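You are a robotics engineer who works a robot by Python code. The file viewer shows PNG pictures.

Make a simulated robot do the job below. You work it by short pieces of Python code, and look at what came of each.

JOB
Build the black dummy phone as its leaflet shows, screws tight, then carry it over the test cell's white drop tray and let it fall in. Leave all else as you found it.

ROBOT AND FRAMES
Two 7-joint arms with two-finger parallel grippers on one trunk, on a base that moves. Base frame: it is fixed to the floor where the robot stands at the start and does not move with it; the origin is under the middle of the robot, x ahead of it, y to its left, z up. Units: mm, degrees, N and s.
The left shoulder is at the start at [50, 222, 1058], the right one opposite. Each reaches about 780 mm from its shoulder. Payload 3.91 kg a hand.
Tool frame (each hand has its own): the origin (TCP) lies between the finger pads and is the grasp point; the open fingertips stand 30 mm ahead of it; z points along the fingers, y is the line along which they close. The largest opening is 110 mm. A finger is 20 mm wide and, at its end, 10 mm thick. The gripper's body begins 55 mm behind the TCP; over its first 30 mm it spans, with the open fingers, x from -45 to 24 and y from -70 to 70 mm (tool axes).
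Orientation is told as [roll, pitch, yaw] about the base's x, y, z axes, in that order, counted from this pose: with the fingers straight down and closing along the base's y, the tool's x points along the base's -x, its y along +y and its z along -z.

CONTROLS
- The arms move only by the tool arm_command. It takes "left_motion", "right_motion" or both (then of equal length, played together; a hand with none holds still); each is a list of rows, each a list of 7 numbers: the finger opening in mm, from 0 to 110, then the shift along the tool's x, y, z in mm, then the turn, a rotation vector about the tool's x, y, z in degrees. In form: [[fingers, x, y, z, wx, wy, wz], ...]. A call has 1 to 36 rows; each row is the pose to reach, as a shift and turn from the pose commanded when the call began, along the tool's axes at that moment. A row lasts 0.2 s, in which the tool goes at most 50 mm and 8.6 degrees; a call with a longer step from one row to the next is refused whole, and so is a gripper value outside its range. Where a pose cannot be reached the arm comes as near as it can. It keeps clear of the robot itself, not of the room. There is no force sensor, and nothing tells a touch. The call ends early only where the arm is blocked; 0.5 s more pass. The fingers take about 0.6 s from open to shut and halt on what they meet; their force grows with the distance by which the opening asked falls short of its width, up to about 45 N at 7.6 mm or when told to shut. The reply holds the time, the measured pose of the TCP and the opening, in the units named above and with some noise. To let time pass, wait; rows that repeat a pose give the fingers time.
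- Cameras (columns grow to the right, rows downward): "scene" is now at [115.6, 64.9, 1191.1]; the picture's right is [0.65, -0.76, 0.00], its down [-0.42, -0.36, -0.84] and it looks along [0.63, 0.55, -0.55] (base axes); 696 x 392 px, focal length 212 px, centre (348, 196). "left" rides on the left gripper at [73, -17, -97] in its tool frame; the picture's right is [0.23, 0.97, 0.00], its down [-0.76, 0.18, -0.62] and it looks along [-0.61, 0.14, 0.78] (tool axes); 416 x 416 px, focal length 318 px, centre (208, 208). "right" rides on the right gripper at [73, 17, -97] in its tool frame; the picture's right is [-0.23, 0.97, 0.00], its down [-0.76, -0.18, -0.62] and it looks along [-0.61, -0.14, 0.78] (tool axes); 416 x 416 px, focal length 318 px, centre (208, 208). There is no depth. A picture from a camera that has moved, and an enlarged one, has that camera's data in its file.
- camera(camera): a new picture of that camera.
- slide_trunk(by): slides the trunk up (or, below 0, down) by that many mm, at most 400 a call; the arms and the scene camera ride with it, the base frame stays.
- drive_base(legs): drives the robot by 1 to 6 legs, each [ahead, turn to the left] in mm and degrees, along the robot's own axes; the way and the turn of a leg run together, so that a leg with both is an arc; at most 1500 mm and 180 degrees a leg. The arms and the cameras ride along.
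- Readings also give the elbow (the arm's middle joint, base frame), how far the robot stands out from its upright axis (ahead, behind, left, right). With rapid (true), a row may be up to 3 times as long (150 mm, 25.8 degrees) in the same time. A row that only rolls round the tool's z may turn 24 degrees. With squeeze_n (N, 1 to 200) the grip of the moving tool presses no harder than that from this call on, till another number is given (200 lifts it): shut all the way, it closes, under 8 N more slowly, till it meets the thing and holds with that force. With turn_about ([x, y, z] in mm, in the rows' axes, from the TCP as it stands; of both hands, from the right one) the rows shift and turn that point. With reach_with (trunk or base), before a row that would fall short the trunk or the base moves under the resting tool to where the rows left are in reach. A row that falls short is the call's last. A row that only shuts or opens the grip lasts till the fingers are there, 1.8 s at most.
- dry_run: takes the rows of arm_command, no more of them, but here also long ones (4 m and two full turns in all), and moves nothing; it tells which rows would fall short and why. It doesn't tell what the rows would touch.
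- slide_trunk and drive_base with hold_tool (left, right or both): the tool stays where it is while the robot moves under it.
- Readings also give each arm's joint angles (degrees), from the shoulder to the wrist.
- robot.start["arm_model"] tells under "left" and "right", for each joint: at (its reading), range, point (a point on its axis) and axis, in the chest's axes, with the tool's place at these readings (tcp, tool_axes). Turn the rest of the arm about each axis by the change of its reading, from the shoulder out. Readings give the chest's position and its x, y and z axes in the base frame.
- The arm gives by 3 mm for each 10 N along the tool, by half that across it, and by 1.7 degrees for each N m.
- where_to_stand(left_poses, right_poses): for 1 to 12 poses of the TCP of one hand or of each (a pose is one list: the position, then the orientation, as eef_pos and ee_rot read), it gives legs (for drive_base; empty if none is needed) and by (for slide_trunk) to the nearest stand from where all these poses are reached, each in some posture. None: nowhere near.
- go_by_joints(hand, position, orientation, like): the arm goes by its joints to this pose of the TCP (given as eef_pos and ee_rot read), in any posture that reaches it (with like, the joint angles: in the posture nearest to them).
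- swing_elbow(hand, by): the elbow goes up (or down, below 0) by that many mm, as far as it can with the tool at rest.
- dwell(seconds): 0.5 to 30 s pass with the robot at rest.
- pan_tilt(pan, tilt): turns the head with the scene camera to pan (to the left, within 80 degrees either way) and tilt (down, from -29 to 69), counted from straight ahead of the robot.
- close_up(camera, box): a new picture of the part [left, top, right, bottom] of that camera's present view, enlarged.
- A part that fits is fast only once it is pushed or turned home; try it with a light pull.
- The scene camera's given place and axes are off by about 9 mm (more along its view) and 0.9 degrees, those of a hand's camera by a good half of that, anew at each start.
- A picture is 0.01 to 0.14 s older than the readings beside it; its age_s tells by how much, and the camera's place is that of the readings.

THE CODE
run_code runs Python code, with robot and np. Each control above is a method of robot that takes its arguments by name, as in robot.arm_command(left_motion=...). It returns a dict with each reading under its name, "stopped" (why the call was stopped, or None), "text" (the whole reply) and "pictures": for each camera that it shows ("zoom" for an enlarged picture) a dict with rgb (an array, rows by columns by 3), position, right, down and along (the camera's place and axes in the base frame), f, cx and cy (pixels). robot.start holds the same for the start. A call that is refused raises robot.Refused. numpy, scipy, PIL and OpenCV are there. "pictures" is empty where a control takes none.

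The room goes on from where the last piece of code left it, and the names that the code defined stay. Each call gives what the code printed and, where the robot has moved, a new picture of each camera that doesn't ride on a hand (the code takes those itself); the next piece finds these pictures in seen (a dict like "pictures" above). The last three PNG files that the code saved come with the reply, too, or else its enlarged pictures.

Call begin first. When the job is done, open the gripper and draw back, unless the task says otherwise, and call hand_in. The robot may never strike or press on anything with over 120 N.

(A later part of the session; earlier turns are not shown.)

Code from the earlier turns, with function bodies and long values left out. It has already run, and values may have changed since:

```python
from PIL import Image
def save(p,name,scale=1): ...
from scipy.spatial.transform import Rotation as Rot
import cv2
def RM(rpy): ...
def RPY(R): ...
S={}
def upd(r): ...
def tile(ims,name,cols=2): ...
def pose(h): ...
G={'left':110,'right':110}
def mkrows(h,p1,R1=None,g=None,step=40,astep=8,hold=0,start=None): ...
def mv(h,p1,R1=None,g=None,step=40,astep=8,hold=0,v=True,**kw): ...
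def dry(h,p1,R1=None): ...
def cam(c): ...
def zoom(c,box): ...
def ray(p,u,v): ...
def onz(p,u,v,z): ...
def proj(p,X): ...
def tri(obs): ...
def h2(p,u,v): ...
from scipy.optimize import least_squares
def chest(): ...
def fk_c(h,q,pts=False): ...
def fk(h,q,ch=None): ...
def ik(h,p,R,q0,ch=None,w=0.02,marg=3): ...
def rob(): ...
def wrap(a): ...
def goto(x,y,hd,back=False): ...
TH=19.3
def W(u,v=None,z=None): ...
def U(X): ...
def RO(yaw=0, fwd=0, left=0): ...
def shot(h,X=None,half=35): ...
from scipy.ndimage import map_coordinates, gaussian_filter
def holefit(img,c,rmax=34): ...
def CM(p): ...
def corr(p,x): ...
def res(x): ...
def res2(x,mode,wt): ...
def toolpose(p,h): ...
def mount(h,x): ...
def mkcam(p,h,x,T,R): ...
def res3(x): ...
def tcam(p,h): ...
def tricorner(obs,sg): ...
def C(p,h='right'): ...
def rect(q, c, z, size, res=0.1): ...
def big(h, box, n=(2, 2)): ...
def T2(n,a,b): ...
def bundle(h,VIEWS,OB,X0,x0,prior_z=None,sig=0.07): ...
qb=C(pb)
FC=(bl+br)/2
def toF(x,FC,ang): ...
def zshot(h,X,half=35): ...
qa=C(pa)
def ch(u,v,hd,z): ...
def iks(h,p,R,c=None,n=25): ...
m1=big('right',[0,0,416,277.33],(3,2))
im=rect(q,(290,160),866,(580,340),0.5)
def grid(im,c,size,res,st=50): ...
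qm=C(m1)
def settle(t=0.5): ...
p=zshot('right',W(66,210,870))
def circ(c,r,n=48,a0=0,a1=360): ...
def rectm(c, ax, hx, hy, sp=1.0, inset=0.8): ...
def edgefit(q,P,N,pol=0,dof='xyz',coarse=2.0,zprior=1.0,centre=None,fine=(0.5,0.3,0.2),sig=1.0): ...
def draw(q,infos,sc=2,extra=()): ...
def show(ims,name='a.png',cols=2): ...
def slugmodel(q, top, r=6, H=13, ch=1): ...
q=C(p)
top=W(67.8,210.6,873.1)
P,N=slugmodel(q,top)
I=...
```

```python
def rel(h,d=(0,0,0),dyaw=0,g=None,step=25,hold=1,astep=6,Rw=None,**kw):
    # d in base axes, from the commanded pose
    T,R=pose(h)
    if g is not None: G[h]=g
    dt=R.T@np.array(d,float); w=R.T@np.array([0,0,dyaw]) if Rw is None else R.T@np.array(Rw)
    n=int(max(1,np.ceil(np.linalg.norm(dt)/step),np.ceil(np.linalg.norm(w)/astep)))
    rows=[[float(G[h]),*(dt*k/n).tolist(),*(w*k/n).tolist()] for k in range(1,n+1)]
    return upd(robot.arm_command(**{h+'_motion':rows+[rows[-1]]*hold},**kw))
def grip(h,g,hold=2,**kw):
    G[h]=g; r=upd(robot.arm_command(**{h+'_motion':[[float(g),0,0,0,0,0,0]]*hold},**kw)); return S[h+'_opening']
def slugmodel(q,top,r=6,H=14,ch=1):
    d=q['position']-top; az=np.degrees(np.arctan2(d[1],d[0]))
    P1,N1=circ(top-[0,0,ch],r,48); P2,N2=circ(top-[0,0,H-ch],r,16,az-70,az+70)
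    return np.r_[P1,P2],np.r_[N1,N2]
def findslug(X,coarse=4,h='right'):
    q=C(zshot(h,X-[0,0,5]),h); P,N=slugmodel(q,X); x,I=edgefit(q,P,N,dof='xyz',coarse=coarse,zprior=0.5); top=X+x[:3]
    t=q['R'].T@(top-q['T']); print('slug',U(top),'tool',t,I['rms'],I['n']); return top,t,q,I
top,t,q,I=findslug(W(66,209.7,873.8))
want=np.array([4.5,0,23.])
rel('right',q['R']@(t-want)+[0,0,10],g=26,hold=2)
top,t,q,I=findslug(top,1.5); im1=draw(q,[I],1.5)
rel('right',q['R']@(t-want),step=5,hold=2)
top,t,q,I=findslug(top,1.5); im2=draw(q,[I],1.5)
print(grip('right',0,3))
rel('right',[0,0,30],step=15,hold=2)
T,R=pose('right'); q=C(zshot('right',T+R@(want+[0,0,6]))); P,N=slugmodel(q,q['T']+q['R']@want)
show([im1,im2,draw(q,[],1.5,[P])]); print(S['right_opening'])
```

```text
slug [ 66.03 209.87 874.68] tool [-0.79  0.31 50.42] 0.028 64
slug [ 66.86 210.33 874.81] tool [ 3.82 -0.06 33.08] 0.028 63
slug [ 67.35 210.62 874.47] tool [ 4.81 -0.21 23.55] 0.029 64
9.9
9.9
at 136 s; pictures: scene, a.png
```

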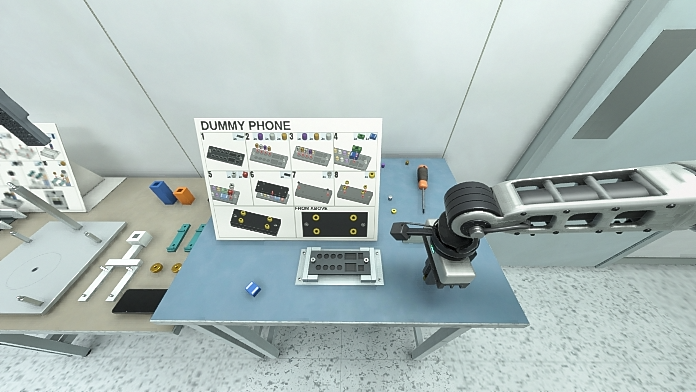

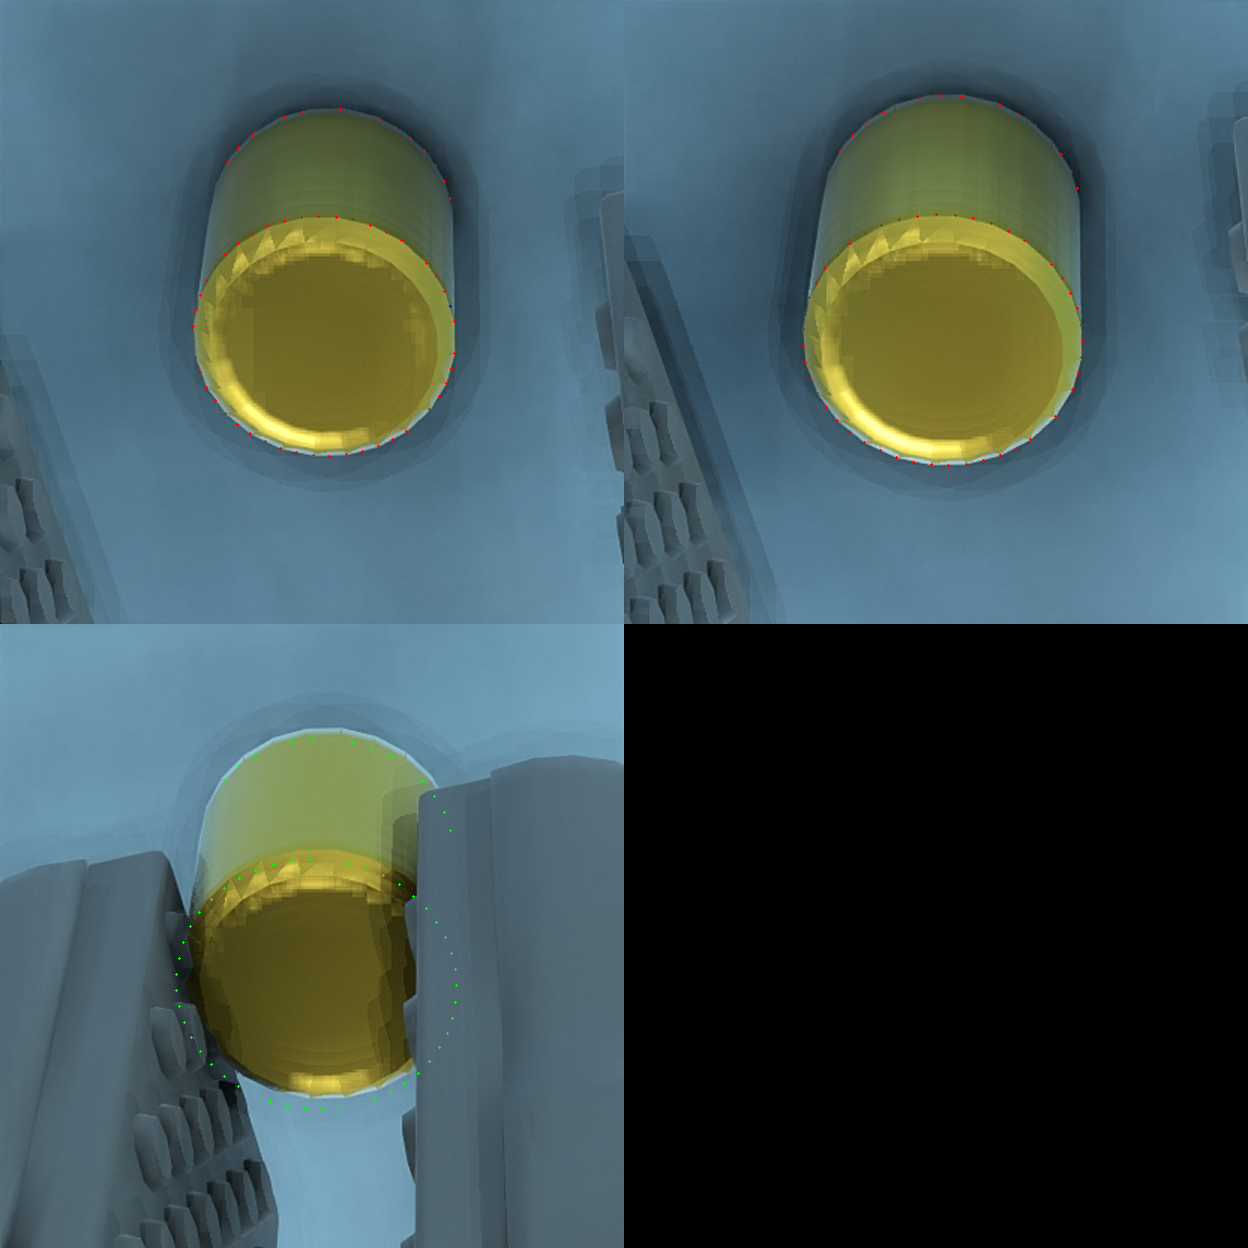

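```python
ZT=883.8; ZB=893.8; FANG=TH-1.0
FO=W(FC); FO[2]=0
RF=Rot.from_euler('z',FANG,degrees=True).as_matrix()
def Fw(a,b,z): return FO+RF@np.array([a,b,z],float)
def RFo(yaw,fwd=0,left=0): return Rot.from_euler('z',FANG-TH,degrees=True).as_matrix()@RO(yaw,fwd,left)
SL={('f',i):(14,48.05-16*i) for i in range(4)}; SL.update({('n',i):(-14,48.05-16*i) for i in range(4)})
BK={'blue':(-13,-25,10,13),'green':(14.05,-25.05,8,14),'red':(-14.92,-49.0,6.5,6.5),'cam':(15.03,-49.0,8,6)}
PLACED=set()
def hidden(q,P,boxes):
    o=q['position']; hid=np.zeros(len(P),bool)
    for c,R,hs in boxes:
        oo=(o-c)@R; d=(P-c)@R-oo; d=np.where(np.abs(d)<1e-9,1e-9,d); t1=(-np.array(hs)-oo)/d; t2=(np.array(hs)-oo)/d
        tn=np.minimum(t1,t2).max(1); tf=np.maximum(t1,t2).min(1); hid|=(tn<tf)&(tn<0.998)&(tf>0)
    return hid
def fingerboxes(q,h='right',m=0.7):
    o=S[h+'_opening']/2; B=[]
    for sg in(-1,1):
        B.append((q['T']+q['R']@[0,sg*(o+5.5),-10],q['R'],(10+m,5.5+m,40+m))); B.append((q['T']+q['R']@[0,sg*(o+9),-25],q['R'],(11+m,9+m,34)))
    B.append((q['T']+q['R']@[-10,0,-70],q['R'],(36,72,16)))
    return B
def framemodel(q,extra=()):
    Ps=[];Ns=[];pl=[]; cam_=q['position']
    def add(P,N,pol,face=None):
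        k=np.ones(len(P),bool)
        if face is not None:
            d=P-cam_; d/=np.linalg.norm(d,axis=1)[:,None]; k=(d*N).sum(1)>face
        Ps.append(P[k]);Ns.append(N[k]);pl.append(np.full(k.sum(),pol))
    B=fingerboxes(q)+list(extra)
    for k,(a,b) in SL.items():
        if k in PLACED: B.append((Fw(a,b,ZT+5),RF,(7,7,5.5)))
        else: add(*circ(Fw(a,b,ZT),6.42,40),1,0.06)
    for k,(a,b,hx,hy) in BK.items():
        if k in PLACED: B.append((Fw(a,b,ZT+5),RF,(hx+1,hy+1,5.5)))
        else: add(*rectm(Fw(a,b,ZT),FANG,hx+.33,hy+.33),1,0.06)
    add(*rectm(Fw(0.04,0.35,ZT),FANG,29.05,69.8,1.5),1,0.03)
    for b in(61.08,-61.08):
        add(*circ(Fw(0,b,ZB),4.85,32),-1); add(*circ(Fw(0,b,ZB),2.63,20),1); B.append((Fw(0,b,ZT+4.5),RF,(5.5,5.5,4.6)))
    P,N,pl=np.concatenate(Ps),np.concatenate(Ns),np.concatenate(pl); a=proj(q,P); H,Wd=q['rgb'].shape[:2]
    k=~hidden(q,P,B)&(a[:,0]>8)&(a[:,1]>8)&(a[:,0]<Wd-8)&(a[:,1]<H-8); return P[k],N[k],pl[k]
def heldslug(t0):
    T,R=pose('right'); q=C(zshot('right',T+R@(t0+[0,0,6]))); top=q['T']+q['R']@t0; P,N=slugmodel(q,top); k=~hidden(q,P,fingerboxes(q))
    x,I=edgefit(q,P[k],N[k],dof='xyz',coarse=1.2,zprior=0.3); t=q['R'].T@(top+x[:3]-q['T']); print('held',t,I['rms'],I['n'],I['of']); return t,q,I
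def findframe(X,boxes_t=(),half=70,coarse=2.5,dof='xyz'):
    q=C(zshot('right',X,half)); P,N,pl=framemodel(q,[(q['T']+q['R']@np.array(c,float),q['R'],hs) for c,hs in boxes_t])
    x,I=edgefit(q,P,N,pl,dof=dof,coarse=coarse,zprior=1,centre=X,fine=(0.5,0.3,0.25)); print('frame',x,I['rms'],I['n'],I['of']); return x,q,I
th,q,I=heldslug(np.array([4.8,-0.2,23.5])); im1=draw(q,[I],1.5)
X=Fw(*SL['f',0],ZT); R=RFo(-90)
mv('right',np.r_[pose('right')[0][:2],965],v=False)
mv('right',X+[0,0,40]-R@(th+[0,0,14]),R,hold=1)
mv('right',X+[0,0,14]-R@(th+[0,0,14]),R,step=15,hold=2); settle()
x,q,I=findframe(X,[(th+[0,0,7],(7,7,7.5))]); show([im1,draw(q,[I],2)])
print(q['R'].T@(X+x[:3]-q['T'])-(th+[0,0,14]))
```

```text
held [ 4.51  0.18 24.09] 0.039 31 31
right [469.6, 424.0, 964.9] [0.0, 0.1, -71.8] 10.0
right [475.2, 428.3, 935.1] [0.0, 0.1, -71.8] 10.0
frame [ 0.31 -0.27 -1.08  0.  ] 0.033 74 74
[-1.8  -3.32 14.61]
at 140 s; pictures: scene, a.png
```

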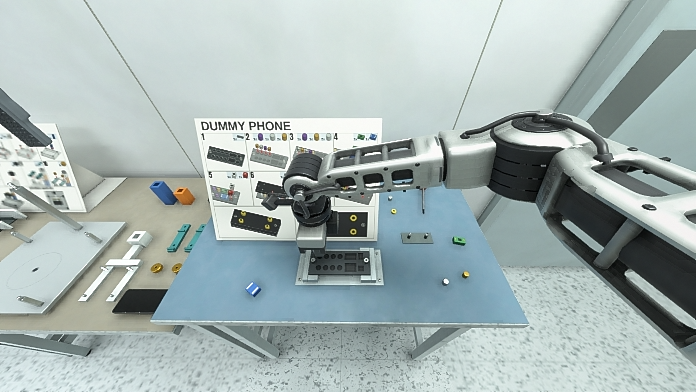

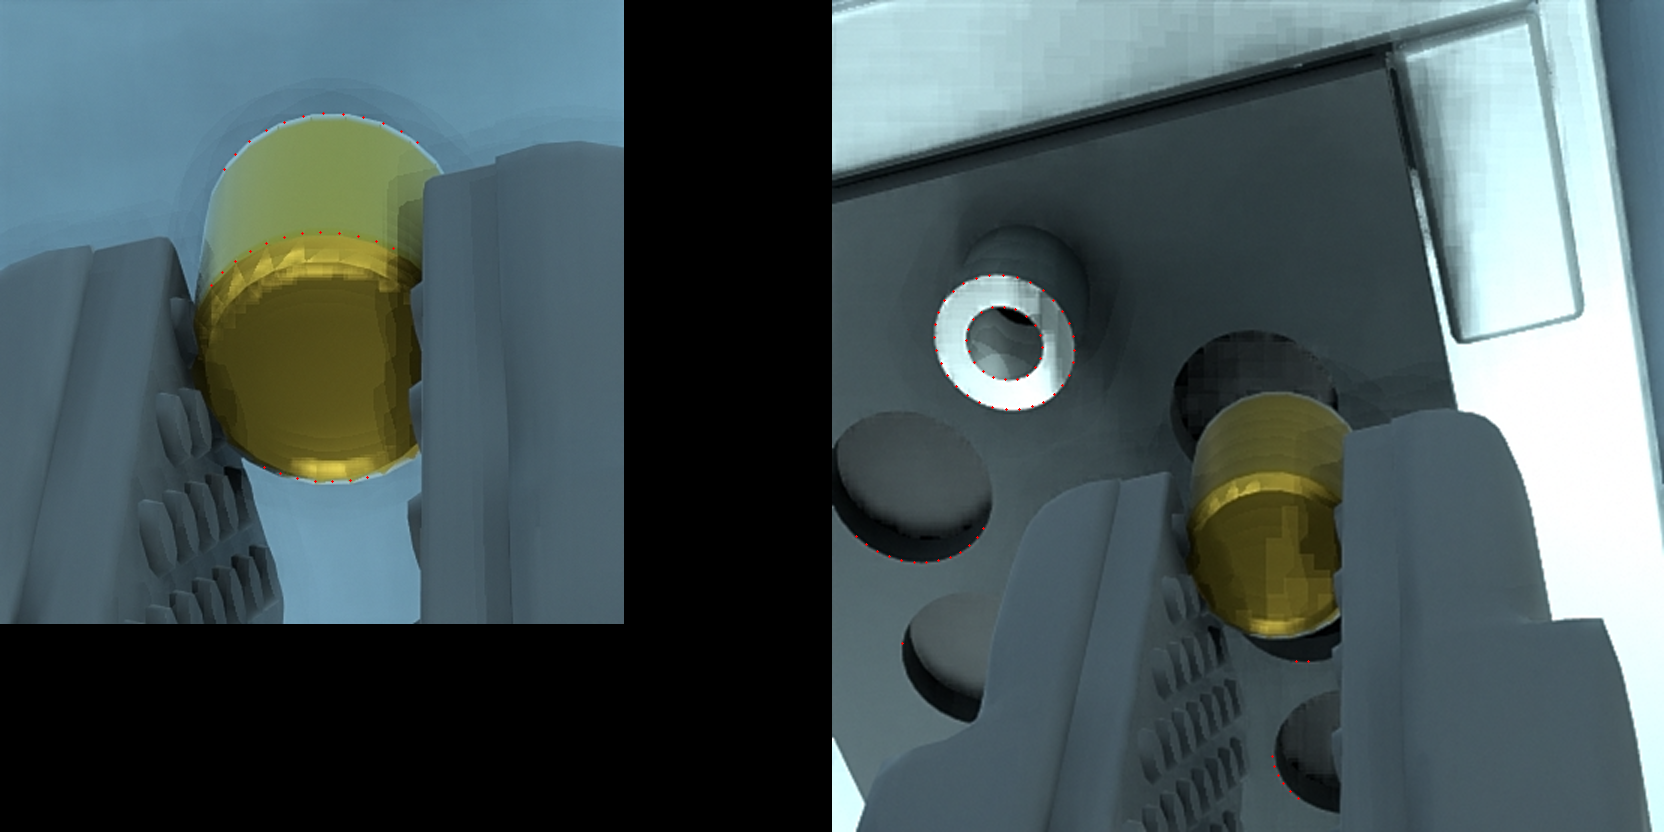

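```python
import inspect
def edgefit(q,P,N,pol=0,dof='xyz',coarse=2.0,zprior=1.0,centre=None,fine=(0.5,0.3,0.2),sig=1.0):
    raw=q['rgb'].astype(float)+12; img=gaussian_filter(raw,(sig,sig,0)); gy,gx=np.gradient(img,axis=(0,1)); br=gaussian_filter(raw.mean(2),8)
    pol=np.broadcast_to(pol,len(P)); centre=P.mean(0) if centre is None else np.array(centre,float)
    pxmm=q['f']/((P.mean(0)-q['position'])@q['along']); H,Wd=img.shape[:2]
    def model(x):
        R=Rot.from_euler('z',x[3],degrees=True).as_matrix(); PP=(P-centre)@R.T+centre+x[:3]; NN=N@R.T
        a=proj(q,PP); t=proj(q,PP+0.1*np.cross([0,0,1.],NN))-a; n=np.stack([t[:,1],-t[:,0]],1); n/=np.linalg.norm(n,axis=1)[:,None]
        n*=np.sign(((proj(q,PP+0.1*NN)-a)*n).sum(1))[:,None]; return a,n
    def mc(im,a): return map_coordinates(im,[a[...,1]-.5,a[...,0]-.5],order=1)
    def strength(a,n,pl):
        g=np.stack([mc(gx[...,k],a)*n[...,0]+mc(gy[...,k],a)*n[...,1] for k in range(3)],-1)
        return np.where(pl==0,np.linalg.norm(g,axis=-1)/1.73,np.maximum(0,g.mean(-1)*pl))
    x=np.zeros(4)
    if coarse:
        best=-1
        for yw in ([0] if 'w' not in dof else np.arange(-4,4.1,2)):
            a,n=model(np.r_[0,0,0,yw]); st=max(1.5,0.12*pxmm); g=np.arange(-coarse*pxmm,coarse*pxmm+.1,st); sh=np.stack(np.meshgrid(g,g),-1).reshape(-1,2)
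            A_=a[None]+sh[:,None]; sc=np.minimum(strength(A_,n[None],pol[None])/(mc(br,A_)+5),0.05).mean(1); k=np.argmax(sc)
            if sc[k]>best:
                best=sc[k]; c0=proj(q,centre); x=np.r_[onz(q,*(c0+sh[k]),centre[2])-centre,yw]
    free=[i for i,c in enumerate('xyzw') if c in dof]
    for w in fine:
        a,n=model(x); ts=np.arange(-max(2,w*pxmm),max(2,w*pxmm)+.01,0.25); s_=strength(a[:,None]+ts[None,:,None]*n[:,None],n[:,None],pol[:,None]); m=s_.max(1); k=s_.argmax(1)
        ww=np.maximum(s_-0.7*m[:,None],0)*(np.abs(ts[None]-ts[k][:,None])<2); tk=(ww*ts).sum(1)/(ww.sum(1)+1e-9); m=m/(mc(br,a)+5)
        ok=(m>0.008)&(k>0)&(k<len(ts)-1)&(a[:,0]>3)&(a[:,1]>3)&(a[:,0]<Wd-3)&(a[:,1]<H-3); tgt=a+tk[:,None]*n; wt=np.sqrt(np.minimum(m/0.04,1))
        def f(y):
            xx=x.copy(); xx[free]=y; a2,_=model(xx); return np.r_[(((a2-tgt)*n).sum(1)*wt)[ok]/pxmm/0.06,xx[2]/zprior]
        s=least_squares(f,x[free],loss='soft_l1'); x[free]=s.x
    a,n=model(x); rms=np.sqrt(np.median(s.fun[:-1]**2))*0.06 if ok.any() else 9
    return x,dict(a=a,ok=ok,rms=round(float(rms),3),n=int(ok.sum()),of=len(P))
ZT=883.4; ZB=893.4; X=Fw(*SL['f',0],ZT)
q0=C(p); top=W(66,209.7,874); P,N=slugmodel(q0,top); x,I=edgefit(q0,P,N,zprior=5); print('first slug view',U(top+x[:3]),I['rms'])
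qb_=dict(qb); qb_['T']=qb['T']+[0,0,500]; P,N,pl=framemodel(qb_); x,I=edgefit(qb_,P,N,pl,dof='xyzw',coarse=0,centre=Fw(0,0,ZT),zprior=5); print('top view',x,I['rms'],I['n'])
th,q,I=heldslug(th)
for it in range(2):
    x,q,I=findframe(X,[(th+[0,0,7],(7,7,7.5))],half=100)
    d=X+x[:3]+[0,0,5]-(q['T']+q['R']@(th+[0,0,14])); print('move',q['R'].T@d); rel('right',d,step=5); settle()
x,q,I=findframe(X,[(th+[0,0,7],(7,7,7.5))],half=100); print(q['R'].T@(X+x[:3]-q['T'])-(th+[0,0,14]))
q2=C(zshot('right',X+[0,0,5])); show([draw(q,[I],2),draw(q2,[],2,[circ(X+x[:3],6.42)[0]])])
```

```text
first slug view [ 66.02 209.85 874.65] 0.025
top view [-0.04 -0.01 -0.04  0.04] 0.033 483
held [ 5.02  0.08 22.99] 0.038 31 31
frame [ 0.35 -0.21 -0.55  0.  ] 0.023 98 98
move [-2.26 -3.15 10.58]
frame [ 0.08 -0.35 -0.44  0.  ] 0.022 77 84
move [ 0.65  0.8  -1.56]
frame [-0.59 -0.31 -0.6   0.  ] 0.021 81 85
[-0.41 -0.23  5.44]
at 142 s; pictures: scene, a.png
```

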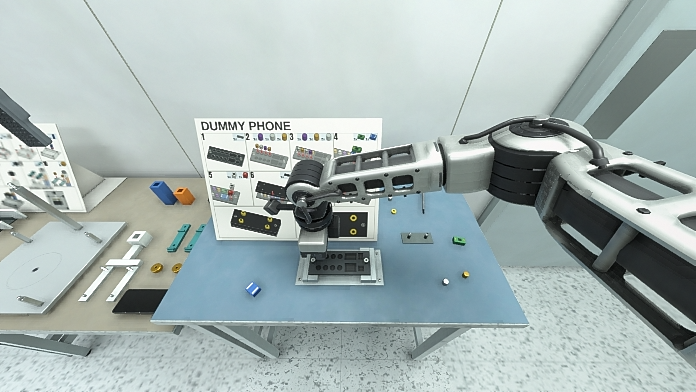

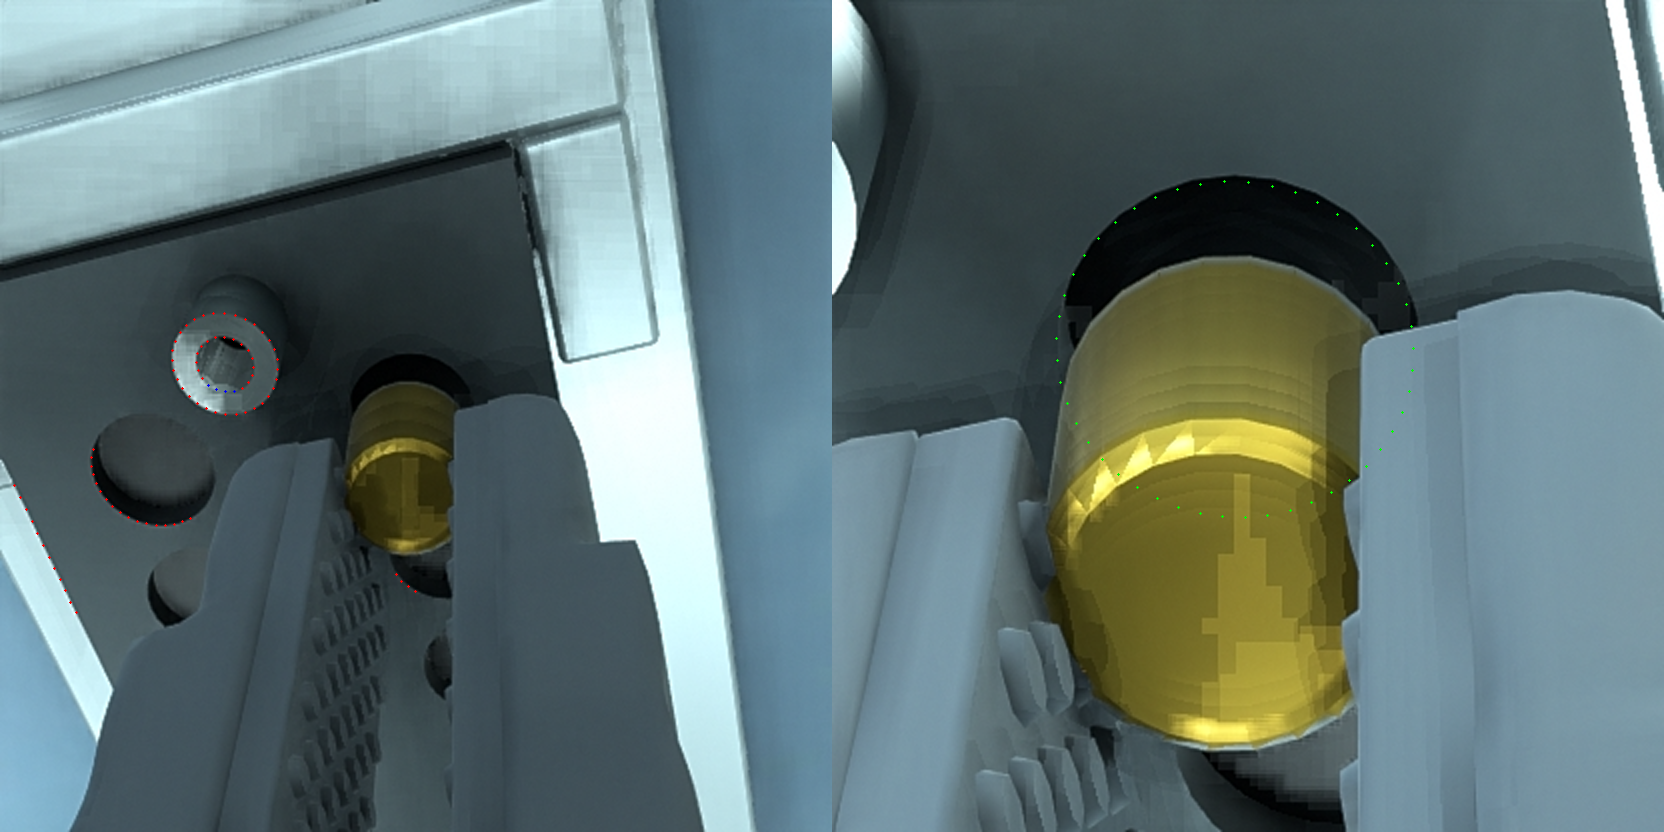

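```python
def meas(X,bt):
    q=C(zshot('right',X,100)); P,N,pl=framemodel(q,[(q['T']+q['R']@np.array(c,float),q['R'],hs) for c,hs in bt])
    x,I=edgefit(q,P,N,pl,coarse=2,zprior=3,centre=X,fine=(0.5,0.3,0.25)); return (q['T']-x[:3]-X)@RF,(q['T']-X)@RF
bt=[(th+[0,0,7],(7,7,7.5))]
prev,pr=meas(X,bt)
for d in [(0,0,0),(0,0,0),(0,0,2),(1,0,0),(1,0,0),(-1,0,0),(-1,0,0),(0,-1,0),(0,-1,0),(0,1,0),(0,1,0),(0.3,0,0),(-0.3,0,0),(0,0,-1),(0,0,-1)]:
    rel('right',RF@np.array(d,float)); m0,_=meas(X,bt); settle(); m,r_=meas(X,bt); print(d,'at once',m0-prev,'settled',m-prev,'abs',m,'read',r_-m,S['chest position']); prev=m
```

```text
(0, 0, 0) at once [ 0.01 -0.07 -0.07] settled [ 0.02 -0.09 -0.08] abs [ 0.18 -4.8  42.34] read [-0.66 -0.03 -0.57] [125.4, 242.0, 1238.3]
(0, 0, 0) at once [-0.01  0.01  0.  ] settled [-0.02  0.03  0.01] abs [ 0.17 -4.77 42.35] read [-0.65 -0.05 -0.53] [125.4, 242.0, 1238.3]
(0, 0, 2) at once [-0.11  0.1   1.02] settled [-0.07 -0.02  1.29] abs [ 0.1  -4.79 43.64] read [-0.2  -0.46 -0.39] [125.4, 242.0, 1238.3]
(1, 0, 0) at once [ 1.28 -0.16  0.05] settled [1.04 0.03 0.01] abs [ 1.14 -4.76 43.65] read [-0.42  0.23 -0.58] [125.4, 242.0, 1238.3]
(1, 0, 0) at once [ 1.   -0.03 -0.  ] settled [ 0.91  0.06 -0.03] abs [ 2.04 -4.7  43.62] read [-0.12 -0.68 -0.93] [125.4, 242.0, 1238.3]
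(-1, 0, 0) at once [-0.66 -0.08  0.63] settled [-0.71  0.02  0.25] abs [ 1.33 -4.68 43.87] read [-0.52 -0.12 -0.7 ] [125.4, 242.0, 1238.3]
(-1, 0, 0) at once [-0.07  0.07 -0.02] settled [-0.05  0.05 -0.01] abs [ 1.29 -4.63 43.86] read [-0.5  -0.1  -0.69] [125.4, 242.0, 1238.3]
(0, -1, 0) at once [-0.59 -1.03 -0.1 ] settled [-0.73 -0.61 -0.09] abs [ 0.56 -5.24 43.77] read [ 0.01 -0.42 -0.84] [125.4, 242.0, 1238.3]
(0, -1, 0) at once [-0.01 -0.56 -0.58] settled [-0.07 -0.92 -0.96] abs [ 0.49 -6.16 42.81] read [-0.19 -0.45 -0.28] [125.4, 242.0, 1238.3]
(0, 1, 0) at once [0.14 0.61 0.9 ] settled [0.09 0.94 0.94] abs [ 0.58 -5.22 43.75] read [-1.04 -0.35 -0.03] [125.4, 242.0, 1238.3]
(0, 1, 0) at once [ 0.07  0.82 -0.06] settled [-0.07  1.11 -0.04] abs [ 0.51 -4.11 43.71] read [-0.69 -0.52 -1.21] [125.4, 242.0, 1238.3]
(0.3, 0, 0) at once [ 0.03 -0.1  -0.04] settled [ 0.09 -0.14 -0.01] abs [ 0.6  -4.25 43.69] read [-0.74 -0.5  -1.2 ] [125.4, 242.0, 1238.3]
(-0.3, 0, 0) at once [-0.01 -0.   -0.01] settled [-0.04  0.01 -0.02] abs [ 0.56 -4.24 43.67] read [-0.69 -0.46 -1.18] [125.4, 242.0, 1238.3]
(0, 0, -1) at once [ 0.07 -0.96 -1.02] settled [-0.04 -1.01 -1.12] abs [ 0.52 -5.25 42.55] read [-0.22 -0.23 -1.01] [125.4, 242.0, 1238.3]
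(0, 0, -1) at once [ 0.11 -0.15 -0.94] settled [ 0.04 -0.04 -1.18] abs [ 0.56 -5.29 41.37] read [-0.31 -0.75 -0.28] [125.4, 242.0, 1238.3]
at 158 s; pictures: scene, 381_zoom.png, 384_zoom.png, 387_zoom.png
```

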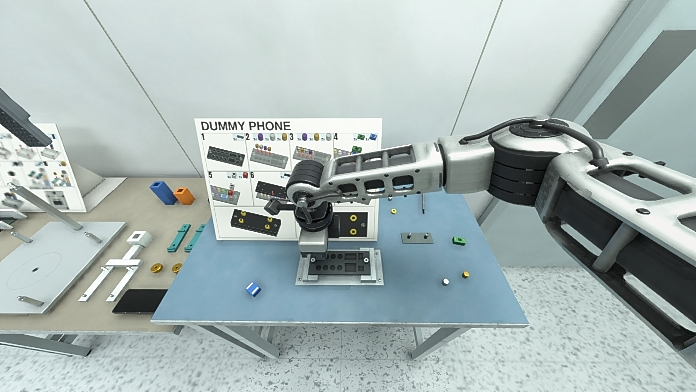

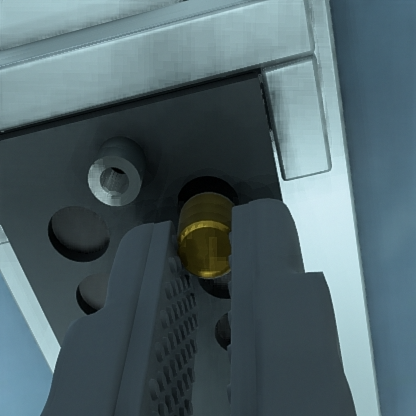

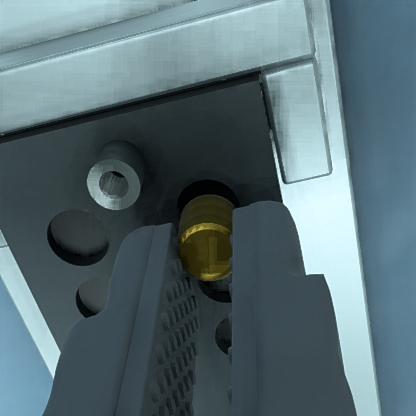

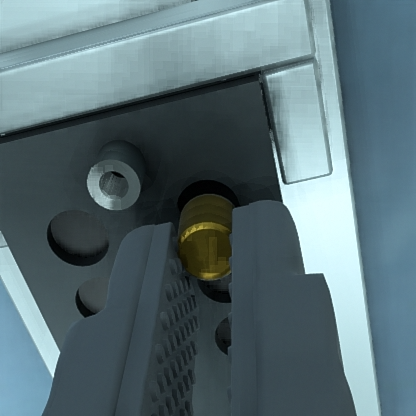

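```python
def where(X,tb,bt,fit=None):
    # offset (frame axes) of the held thing's point tb from the target X
    q=C(zshot('right',X,100)); ex=[(q['T']+q['R']@np.array(c,float),q['R'],hs) for c,hs in bt]
    P,N,pl=(fit or framemodel)(q,ex); x,I=edgefit(q,P,N,pl,coarse=2.5,zprior=1.5,centre=X,fine=(0.5,0.3,0.25))
    I['x']=x; return (q['T']+q['R']@tb-x[:3]-X)@RF,q,I
def servo(X,tb,bt,heights=(6,3.5,2,1.5),tol=0.3,nmax=9,fit=None):
    for it in range(nmax):
        e,q,I=where(X,tb,bt,fit); hgt=heights[min(it,len(heights)-1)]; print('  e',e,'rms',I['rms'],I['n'],'/',I['of'],'shift',I['x'][:3])
        if I['rms']>0.12 or I['n']<0.5*I['of'] or I['n']<20: print('bad fit'); return None,q,I
        if it>=len(heights)-1 and np.abs(e[:2]).max()<tol and e[2]<heights[-1]+0.9: break
        d=np.array([0,0,hgt])-e
        if it>=len(heights): d[:2]*=0.8; d[2]=0 if abs(d[2])<0.7 else d[2]
        rel('right',RF@d,step=5,hold=1); settle()
    return e,q,I
th=np.array([4.85,0.1,23.3]); tb=th+[0,0,14]
e,q,I=servo(X,tb,bt,heights=(3,2,1.5))
for dz in (2,2,2,2):
    rel('right',[0,0,-dz],step=1); settle(); e,q,I=where(X,tb,bt); print(dz,e,I['rms'])
t,q2,I2=heldslug(th); show([draw(q,[I],1.5),draw(q2,[I2],1.5)])
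```

```text
e [ 0.65 -0.37  4.07] rms 0.025 90 / 91 shift [-0.06 -0.81 -0.28]
  e [-0.42  0.78  3.13] rms 0.024 78 / 83 shift [-0.17 -0.53 -0.55]
  e [0.59 0.7  2.06] rms 0.023 84 / 88 shift [-0.27 -1.48 -0.32]
  e [-0.29 -0.3   2.12] rms 0.019 78 / 84 shift [-0.14 -1.33 -0.29]
  e [-0.38 -0.27  2.09] rms 0.02 78 / 84 shift [-0.15 -1.28 -0.26]
  e [ 0.6  -0.26  1.98] rms 0.022 80 / 83 shift [-1.04 -0.22 -1.15]
  e [ 0.6  -0.27  1.99] rms 0.025 80 / 83 shift [-1.05 -0.22 -1.15]
  e [-0.32 -0.27  2.03] rms 0.019 80 / 85 shift [-0.46 -0.34 -0.35]
  e [-0.32 -0.25  2.04] rms 0.018 79 / 85 shift [-0.44 -0.31 -0.37]
2 [ 0.48  0.94 -0.24] 0.018
2 [ 0.45  0.91 -2.3 ] 0.022
2 [ 0.51  0.4  -3.27] 0.023
2 [ 0.6   0.46 -3.39] 0.021
held [ 4.54 -0.24 23.81] 0.02 24 30
at 173 s; pictures: scene, a.png
```

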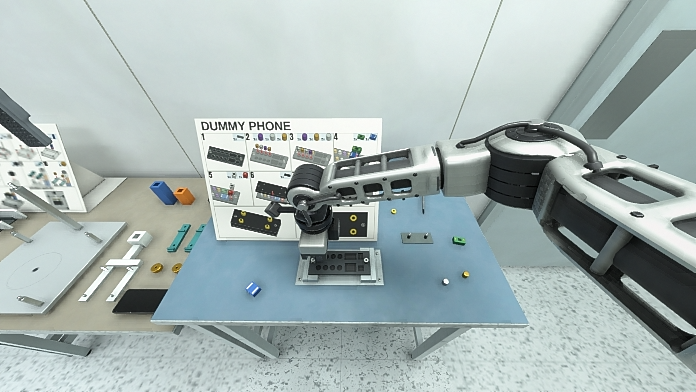

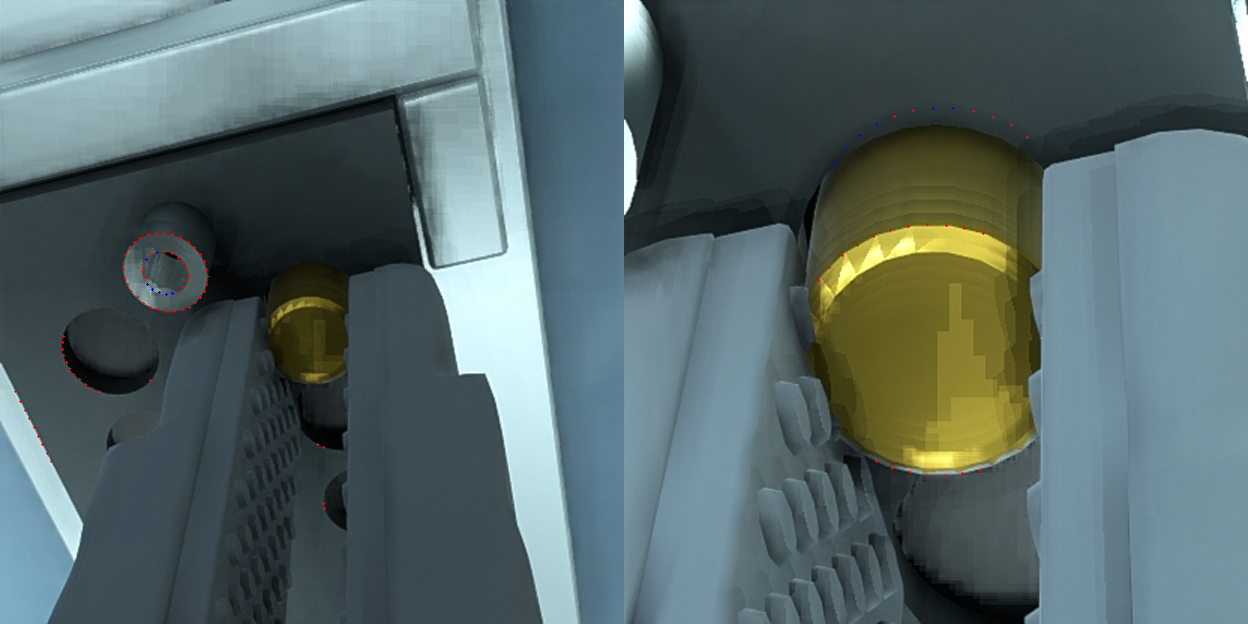

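```python
for dz in (-2,-2,4,2,2,1.5):
    rel('right',[0,0,dz],step=1); settle(); e,q,I=where(X,tb,bt); print(dz,e,I['rms'],'frame shift',I['x'][:3],'tool z',q['T'][2].round(1))
t,q2,I2=heldslug(th); show([draw(q,[I],1.5),draw(q2,[I2],1.5)])
```

```text
-2 [ 0.52  0.76 -4.46] 0.022 frame shift [-0.54 -0.   -0.72] tool z 915.5
-2 [ 0.41  0.9  -5.06] 0.028 frame shift [-0.47  0.2  -0.42] tool z 915.2
4 [-0.28  0.6  -4.69] 0.026 frame shift [-0.41 -0.21  0.01] tool z 916.0
2 [ 0.43  0.38 -4.52] 0.024 frame shift [-0.87 -0.04 -0.84] tool z 915.3
2 [ 0.57  0.31 -2.34] 0.023 frame shift [-0.21 -0.78 -0.42] tool z 917.9
1.5 [ 0.51  0.31 -0.44] 0.018 frame shift [-0.35 -0.6  -1.3 ] tool z 919.0
held [ 4.74  0.06 22.02] 0.036 33 33
at 181 s; pictures: scene, a.png
```

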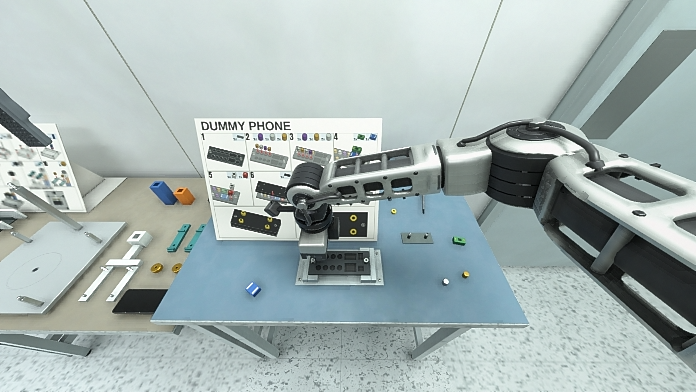

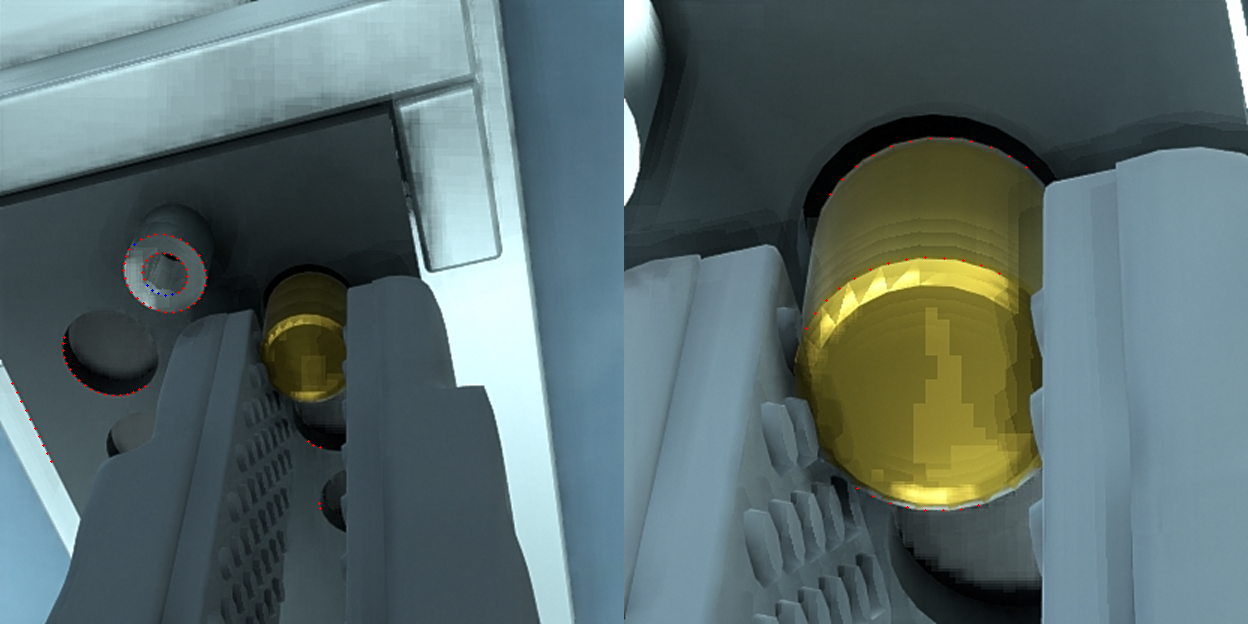

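```python
rel('right',[0,0,-3.5],step=1); settle(); e,q,I=where(X,tb,bt); print(e)
print(grip('right',18,3)); rel('right',[0,0,20],step=10); PLACED.add(('f',0))
def checkslug(k):
    a,b=SL[k]; q=C(zshot('right',Fw(a*0.5,b,ZT+5),70)); P,N,pl=framemodel(q); x,I=edgefit(q,P,N,pl,coarse=2.5,zprior=2,centre=Fw(a,b,ZT),fine=(0.5,0.3,0.25))
    q['position']=q['position']-x[:3]; q['T']=q['T']-x[:3]
    top=Fw(a,b,ZT+10.5); P,N=circ(top-[0,0,1],6,48); x2,I2=edgefit(q,P,N,dof='xy',coarse=1.5); 
    return q,top+x2[:3]-[0,0,1],I,I2
grip('right',60); obs=[];ims=[]
for P_,o in [((120,440,960),(-90,0,-20)),((120,450,960),(-90,0,30))]:
    mv('right',W(P_),RO(*o),hold=2,v=False); settle(); q,c,I,I2=checkslug(('f',0)); obs.append((q,*proj(q,c))); ims.append(draw(q,[I,I2],1.5)); print(I['rms'],I2['rms'])
Xs,e=tri(obs); print((Xs-FO)@RF,e); show(ims)
```

```text
[-0.07  0.43 -4.28]
18.3
0.054 0.031
0.048 0.044
[ 13.67  47.88 892.31] [0.01, 0.01]
at 190 s; pictures: scene, a.png
```

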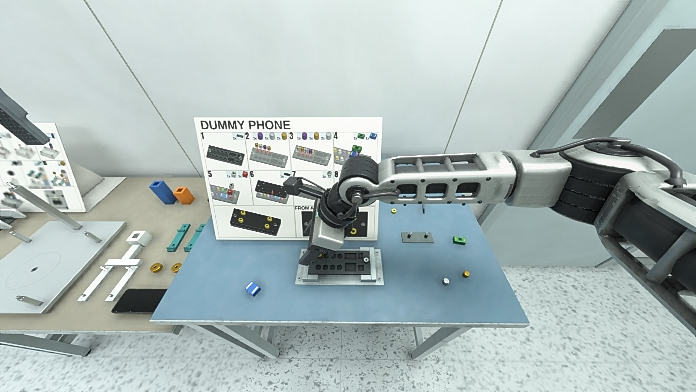

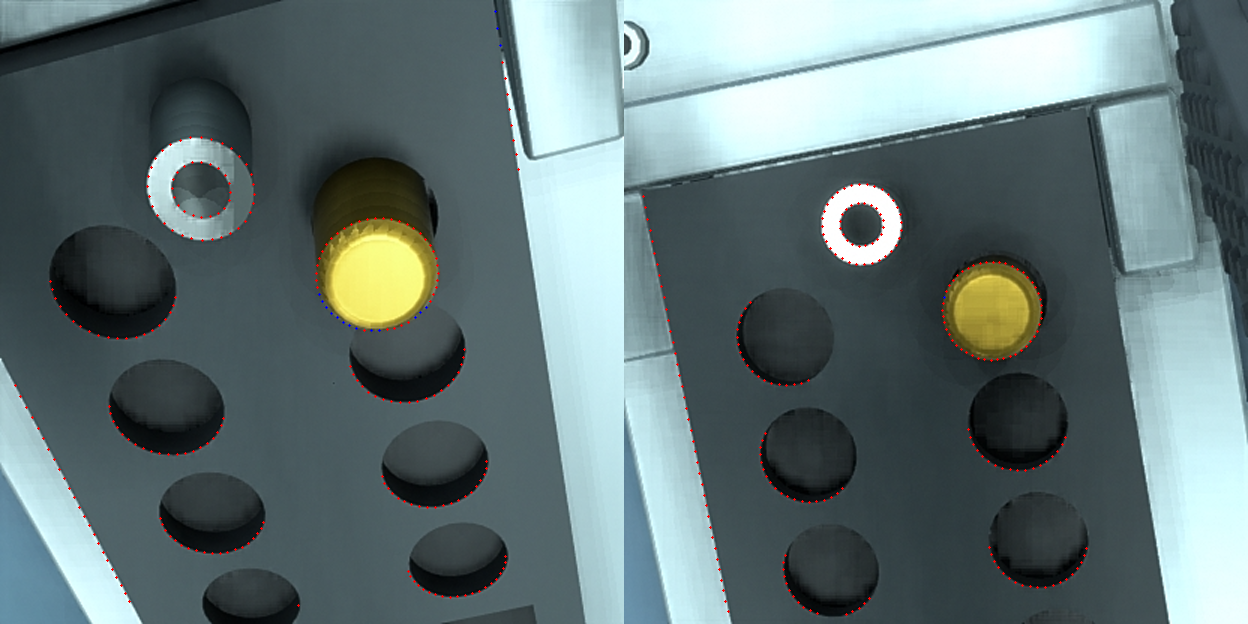

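```python
q=obs[0][0]
for dep in (3,3.5,4):
    print(dep,proj(q,Fw(14,48.05-32-6.42,ZT-dep))*1.5, proj(q,Fw(14,48.05-32-6.42,ZT))*1.5)
def go(h,P,R=None,g=None,step=40,astep=8):
    mv(h,P,R,g=g,step=step,astep=astep,hold=1,v=False); r=settle()
    T,Rr=pose(h); err=np.linalg.norm(T-P) if P is not None else 0
    if err>5: print('!! off by',round(err,1),U(T),S[h+'_joint angles'])
    return err
def up(h,z): T,_=pose(h); go(h,np.r_[T[:2],z])
def pickslug(X,yaw=-90,want=(4.5,0,23.),fwd=0,left=0):
    want=np.array(want,float); R=RO(yaw,fwd,left); X=np.array(X,float)
    assert go('right',X+[0,0,75]-R@want,R,g=30)<6
    go('right',X+[0,0,28]-R@want,R)
    top,t,q,I=findslug(X,6); assert I['rms']<0.1 and I['n']>45
    rel('right',q['R']@(t-want)+[0,0,9],g=26,step=10); settle()
    top,t,q,I=findslug(top,2); assert I['rms']<0.1 and I['n']>45
    rel('right',q['R']@(t-want),step=5); settle()
    top,t,q,I=findslug(top,2); im=draw(q,[I],1)
    o=grip('right',0,3); print('opening',o); rel('right',[0,0,30],step=15); settle(); assert 8<o<12.5
    T,R=pose('right'); q=C(zshot('right',T+R@(t+[0,0,6]))); t0=np.array([t[0],0,t[2]]); top=q['T']+q['R']@t0
    if fwd or left: return t,[im,q['rgb']]
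    P,N=slugmodel(q,top); k=~hidden(q,P,fingerboxes(q)); x,I=edgefit(q,P[k],N[k],dof='xy',coarse=1.2); t=q['R'].T@(top+x[:3]-q['T']); print('held',t,I['rms'],I['n'],I['of'])
    return t,[im,draw(q,[I],1)]
def putslug(k,th):
    X=Fw(*SL[k],ZT); R=RFo(-90); tb=th+[0,0,14]; bt=[(th+[0,0,7],(7,7,7.5))]
    up('right',965); assert go('right',X+[0,0,42]-R@tb,R)<6; go('right',X+[0,0,15]-R@tb,R,step=15)
    e,q,I=servo(X,tb,bt,heights=(6,3,1.5),tol=0.55,nmax=7); assert e is not None and np.abs(e[:2]).max()<0.9
    rel('right',[0,0,-(e[2]+2)],step=1); settle(); e,q,I=where(X,tb,bt); print('in',e)
    rel('right',[0,0,-3.5],step=1); settle(); e,q,I=where(X,tb,bt); print('home',e); ims=[draw(q,[I],1)]
    assert e[2]<-2.8
    grip('right',18,3); rel('right',[0,0,25],step=10); settle(); PLACED.add(k); ims.append(zshot('right',X,60)['rgb']); return ims
up('right',990)
th,ims=pickslug(W(69,158,874)); ims+=putslug(('f',1),th); show(ims,cols=4)
```

```text
3 [441.38 489.38] [443.52 505.83]
3.5 [441.03 486.66] [443.52 505.83]
4 [440.67 483.96] [443.52 505.83]
slug [ 69.59 157.16 874.54] tool [ 3.12 -2.69 50.05] 0.022 64
slug [ 69.23 157.03 874.77] tool [ 5.7  -0.25 32.03] 0.023 64
slug [ 69.69 156.94 874.6 ] tool [ 4.24  1.19 23.68] 0.025 64
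opening 10.5
held [ 4.31  0.07 23.68] 0.042 32 32
  e [ 1.29  0.92 18.99] rms 0.04 111 / 113 shift [-0.74 -0.29 -0.97]
  e [-0.16 -0.28  5.81] rms 0.032 101 / 104 shift [-0.21 -0.06 -0.74]
  e [-0.06 -0.28  3.41] rms 0.032 99 / 103 shift [-0.73  0.12 -0.76]
  e [-0.09 -0.19  1.4 ] rms 0.035 99 / 102 shift [-0.68 -0.12 -0.54]
in [ 0.33  0.37 -2.63]
home [ 0.45  0.46 -3.18]
at 216 s; pictures: scene, a.png
```

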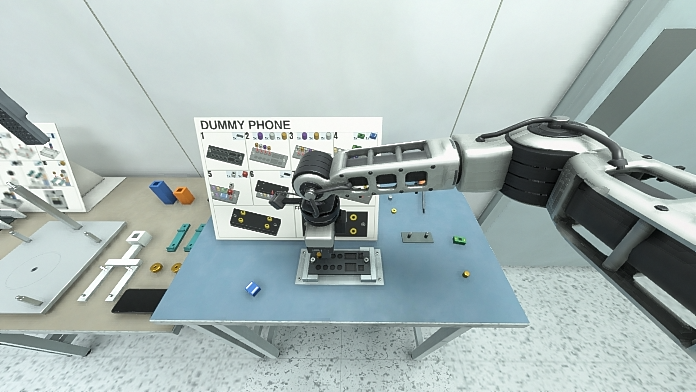

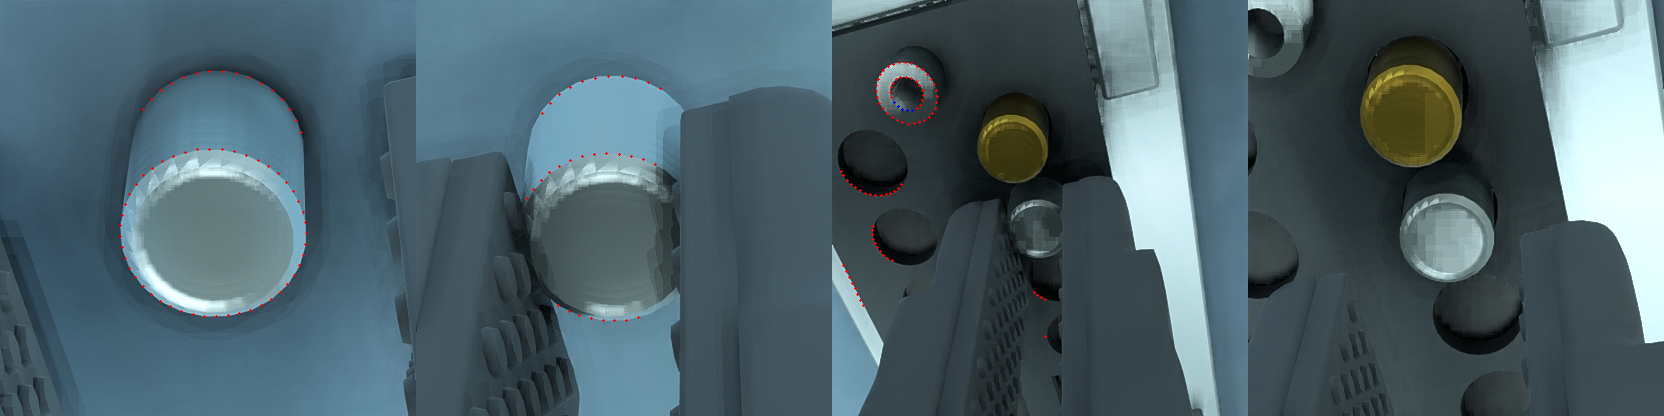

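```python
def slugmodel(q,top,r=6.04,H=14,ch=1):
    d=q['position']-top; az=np.degrees(np.arctan2(d[1],d[0]))
    P1,N1=circ(top-[0,0,ch],r,48); P2,N2=circ(top-[0,0,H-ch],r,16,az-70,az+70)
    return np.r_[P1,P2],np.r_[N1,N2]
up('right',975)
th,ims=pickslug(W(85.5,106,873.7)); ims+=putslug(('f',3),th); show(ims,cols=4)
```

```text
slug [ 85.39 106.09 874.09] tool [ 3.36 -2.86 53.81] 0.007 64
slug [ 85.73 105.5  874.07] tool [ 5.65 -0.69 31.37] 0.02 63
slug [ 85.37 104.47 873.87] tool [ 4.83  0.04 22.22] 0.03 63
opening 10.3
held [ 4.89 -0.07 22.22] 0.061 30 31
  e [ 0.42  0.29 16.2 ] rms 0.044 101 / 101 shift [-0.7  -0.17  0.2 ]
  e [ 0.08 -0.81  5.77] rms 0.052 83 / 84 shift [-1.7  -0.09  0.02]
  e [-0.02  0.07  2.98] rms 0.04 85 / 85 shift [-0.58 -0.64 -0.07]
  e [ 0.13 -0.41  1.44] rms 0.052 84 / 84 shift [-0.62 -0.75  0.05]
in [-0.6  -0.74 -1.21]
home [-0.18 -0.25 -4.54]
at 243 s; pictures: scene, a.png
```

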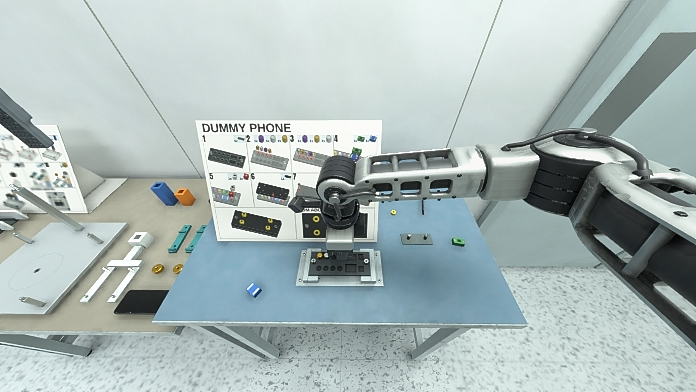

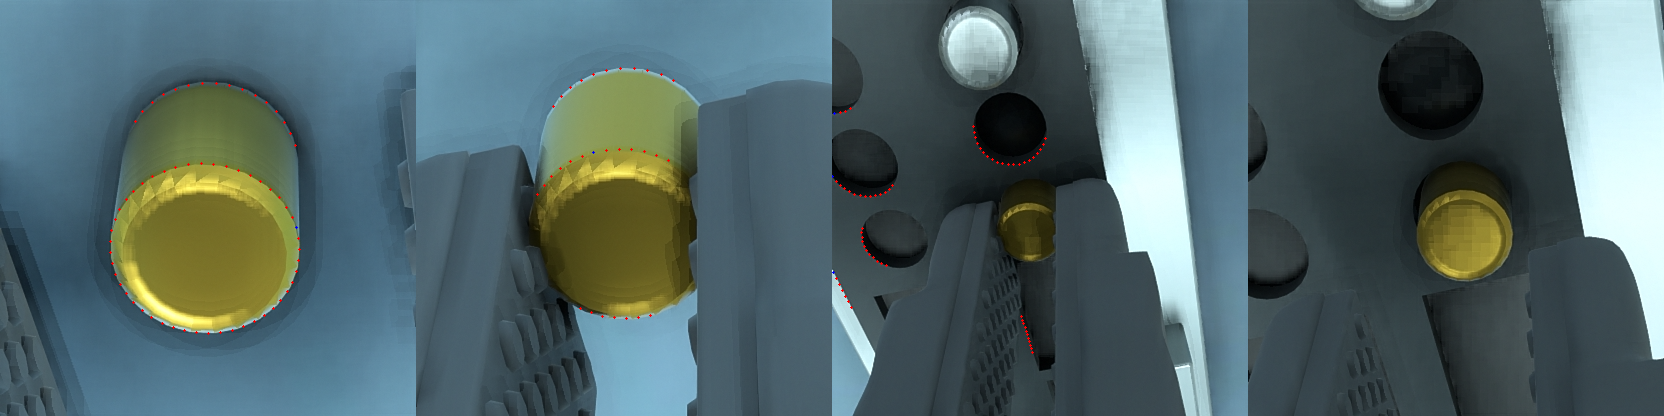

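```python
up('right',1000); go('right',W(40,150,1230),RO(-60),g=60)
FAR={'cam':(516,620),'red':(500,549),'ringA':(467,605),'ringB':(426,586),'ringC':(434,738),'grey':(469,684),'cover':(475,433),'purA':(416,278),'purB':(498,240),'gold':(505,146),'handle':(430,130)}
qR=np.array([100,10,-100,60,-80,75,0.])
for c in [(-185,480,35),(-185,520,30),(-185,450,25)]:
  for zc in (1235,1150):
    cc=ch(*c,zc); sh=U(cc[0]+cc[1]@[50,-222,0]); out=[]
    for n,(u,v) in FAR.items():
        az=np.degrees(np.arctan2(v-sh[1],u-sh[0]))
        for tilt in range(0,45,5):
            R=Rot.from_euler('z',az,degrees=True).as_matrix()@RO(0,tilt); q,e=ik('right',W(u,v,868)-R@[0,0,25],R,qR+[0,0,0,0,0,0,-80],cc,w=0.003,marg=6)
            if e<1: break
        out.append(f'{n}:{tilt}')
    print(c,zc,sh.round(0),out)
```

```text
(-185, 480, 35) 1235 [ -17.  327. 1235.] ['cam:15', 'red:5', 'ringA:0', 'ringB:0', 'ringC:15', 'grey:15', 'cover:0', 'purA:0', 'purB:0', 'gold:0', 'handle:0']
(-185, 480, 35) 1150 [ -17.  327. 1150.] ['cam:10', 'red:0', 'ringA:0', 'ringB:0', 'ringC:10', 'grey:10', 'cover:0', 'purA:0', 'purB:0', 'gold:0', 'handle:0']
(-185, 520, 30) 1235 [ -31.  353. 1235.] ['cam:15', 'red:5', 'ringA:0', 'ringB:0', 'ringC:15', 'grey:15', 'cover:0', 'purA:0', 'purB:0', 'gold:5', 'handle:0']
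(-185, 520, 30) 1150 [ -31.  353. 1150.] ['cam:10', 'red:0', 'ringA:0', 'ringB:0', 'ringC:10', 'grey:10', 'cover:0', 'purA:0', 'purB:0', 'gold:0', 'handle:0']
(-185, 450, 25) 1235 [ -46.  270. 1235.] ['cam:30', 'red:15', 'ringA:15', 'ringB:5', 'ringC:35', 'grey:30', 'cover:0', 'purA:0', 'purB:0', 'gold:5', 'handle:0']
(-185, 450, 25) 1150 [ -46.  270. 1150.] ['cam:25', 'red:10', 'ringA:10', 'ringB:0', 'ringC:30', 'grey:25', 'cover:0', 'purA:0', 'purB:0', 'gold:0', 'handle:0']
at 247 s; pictures: scene
```

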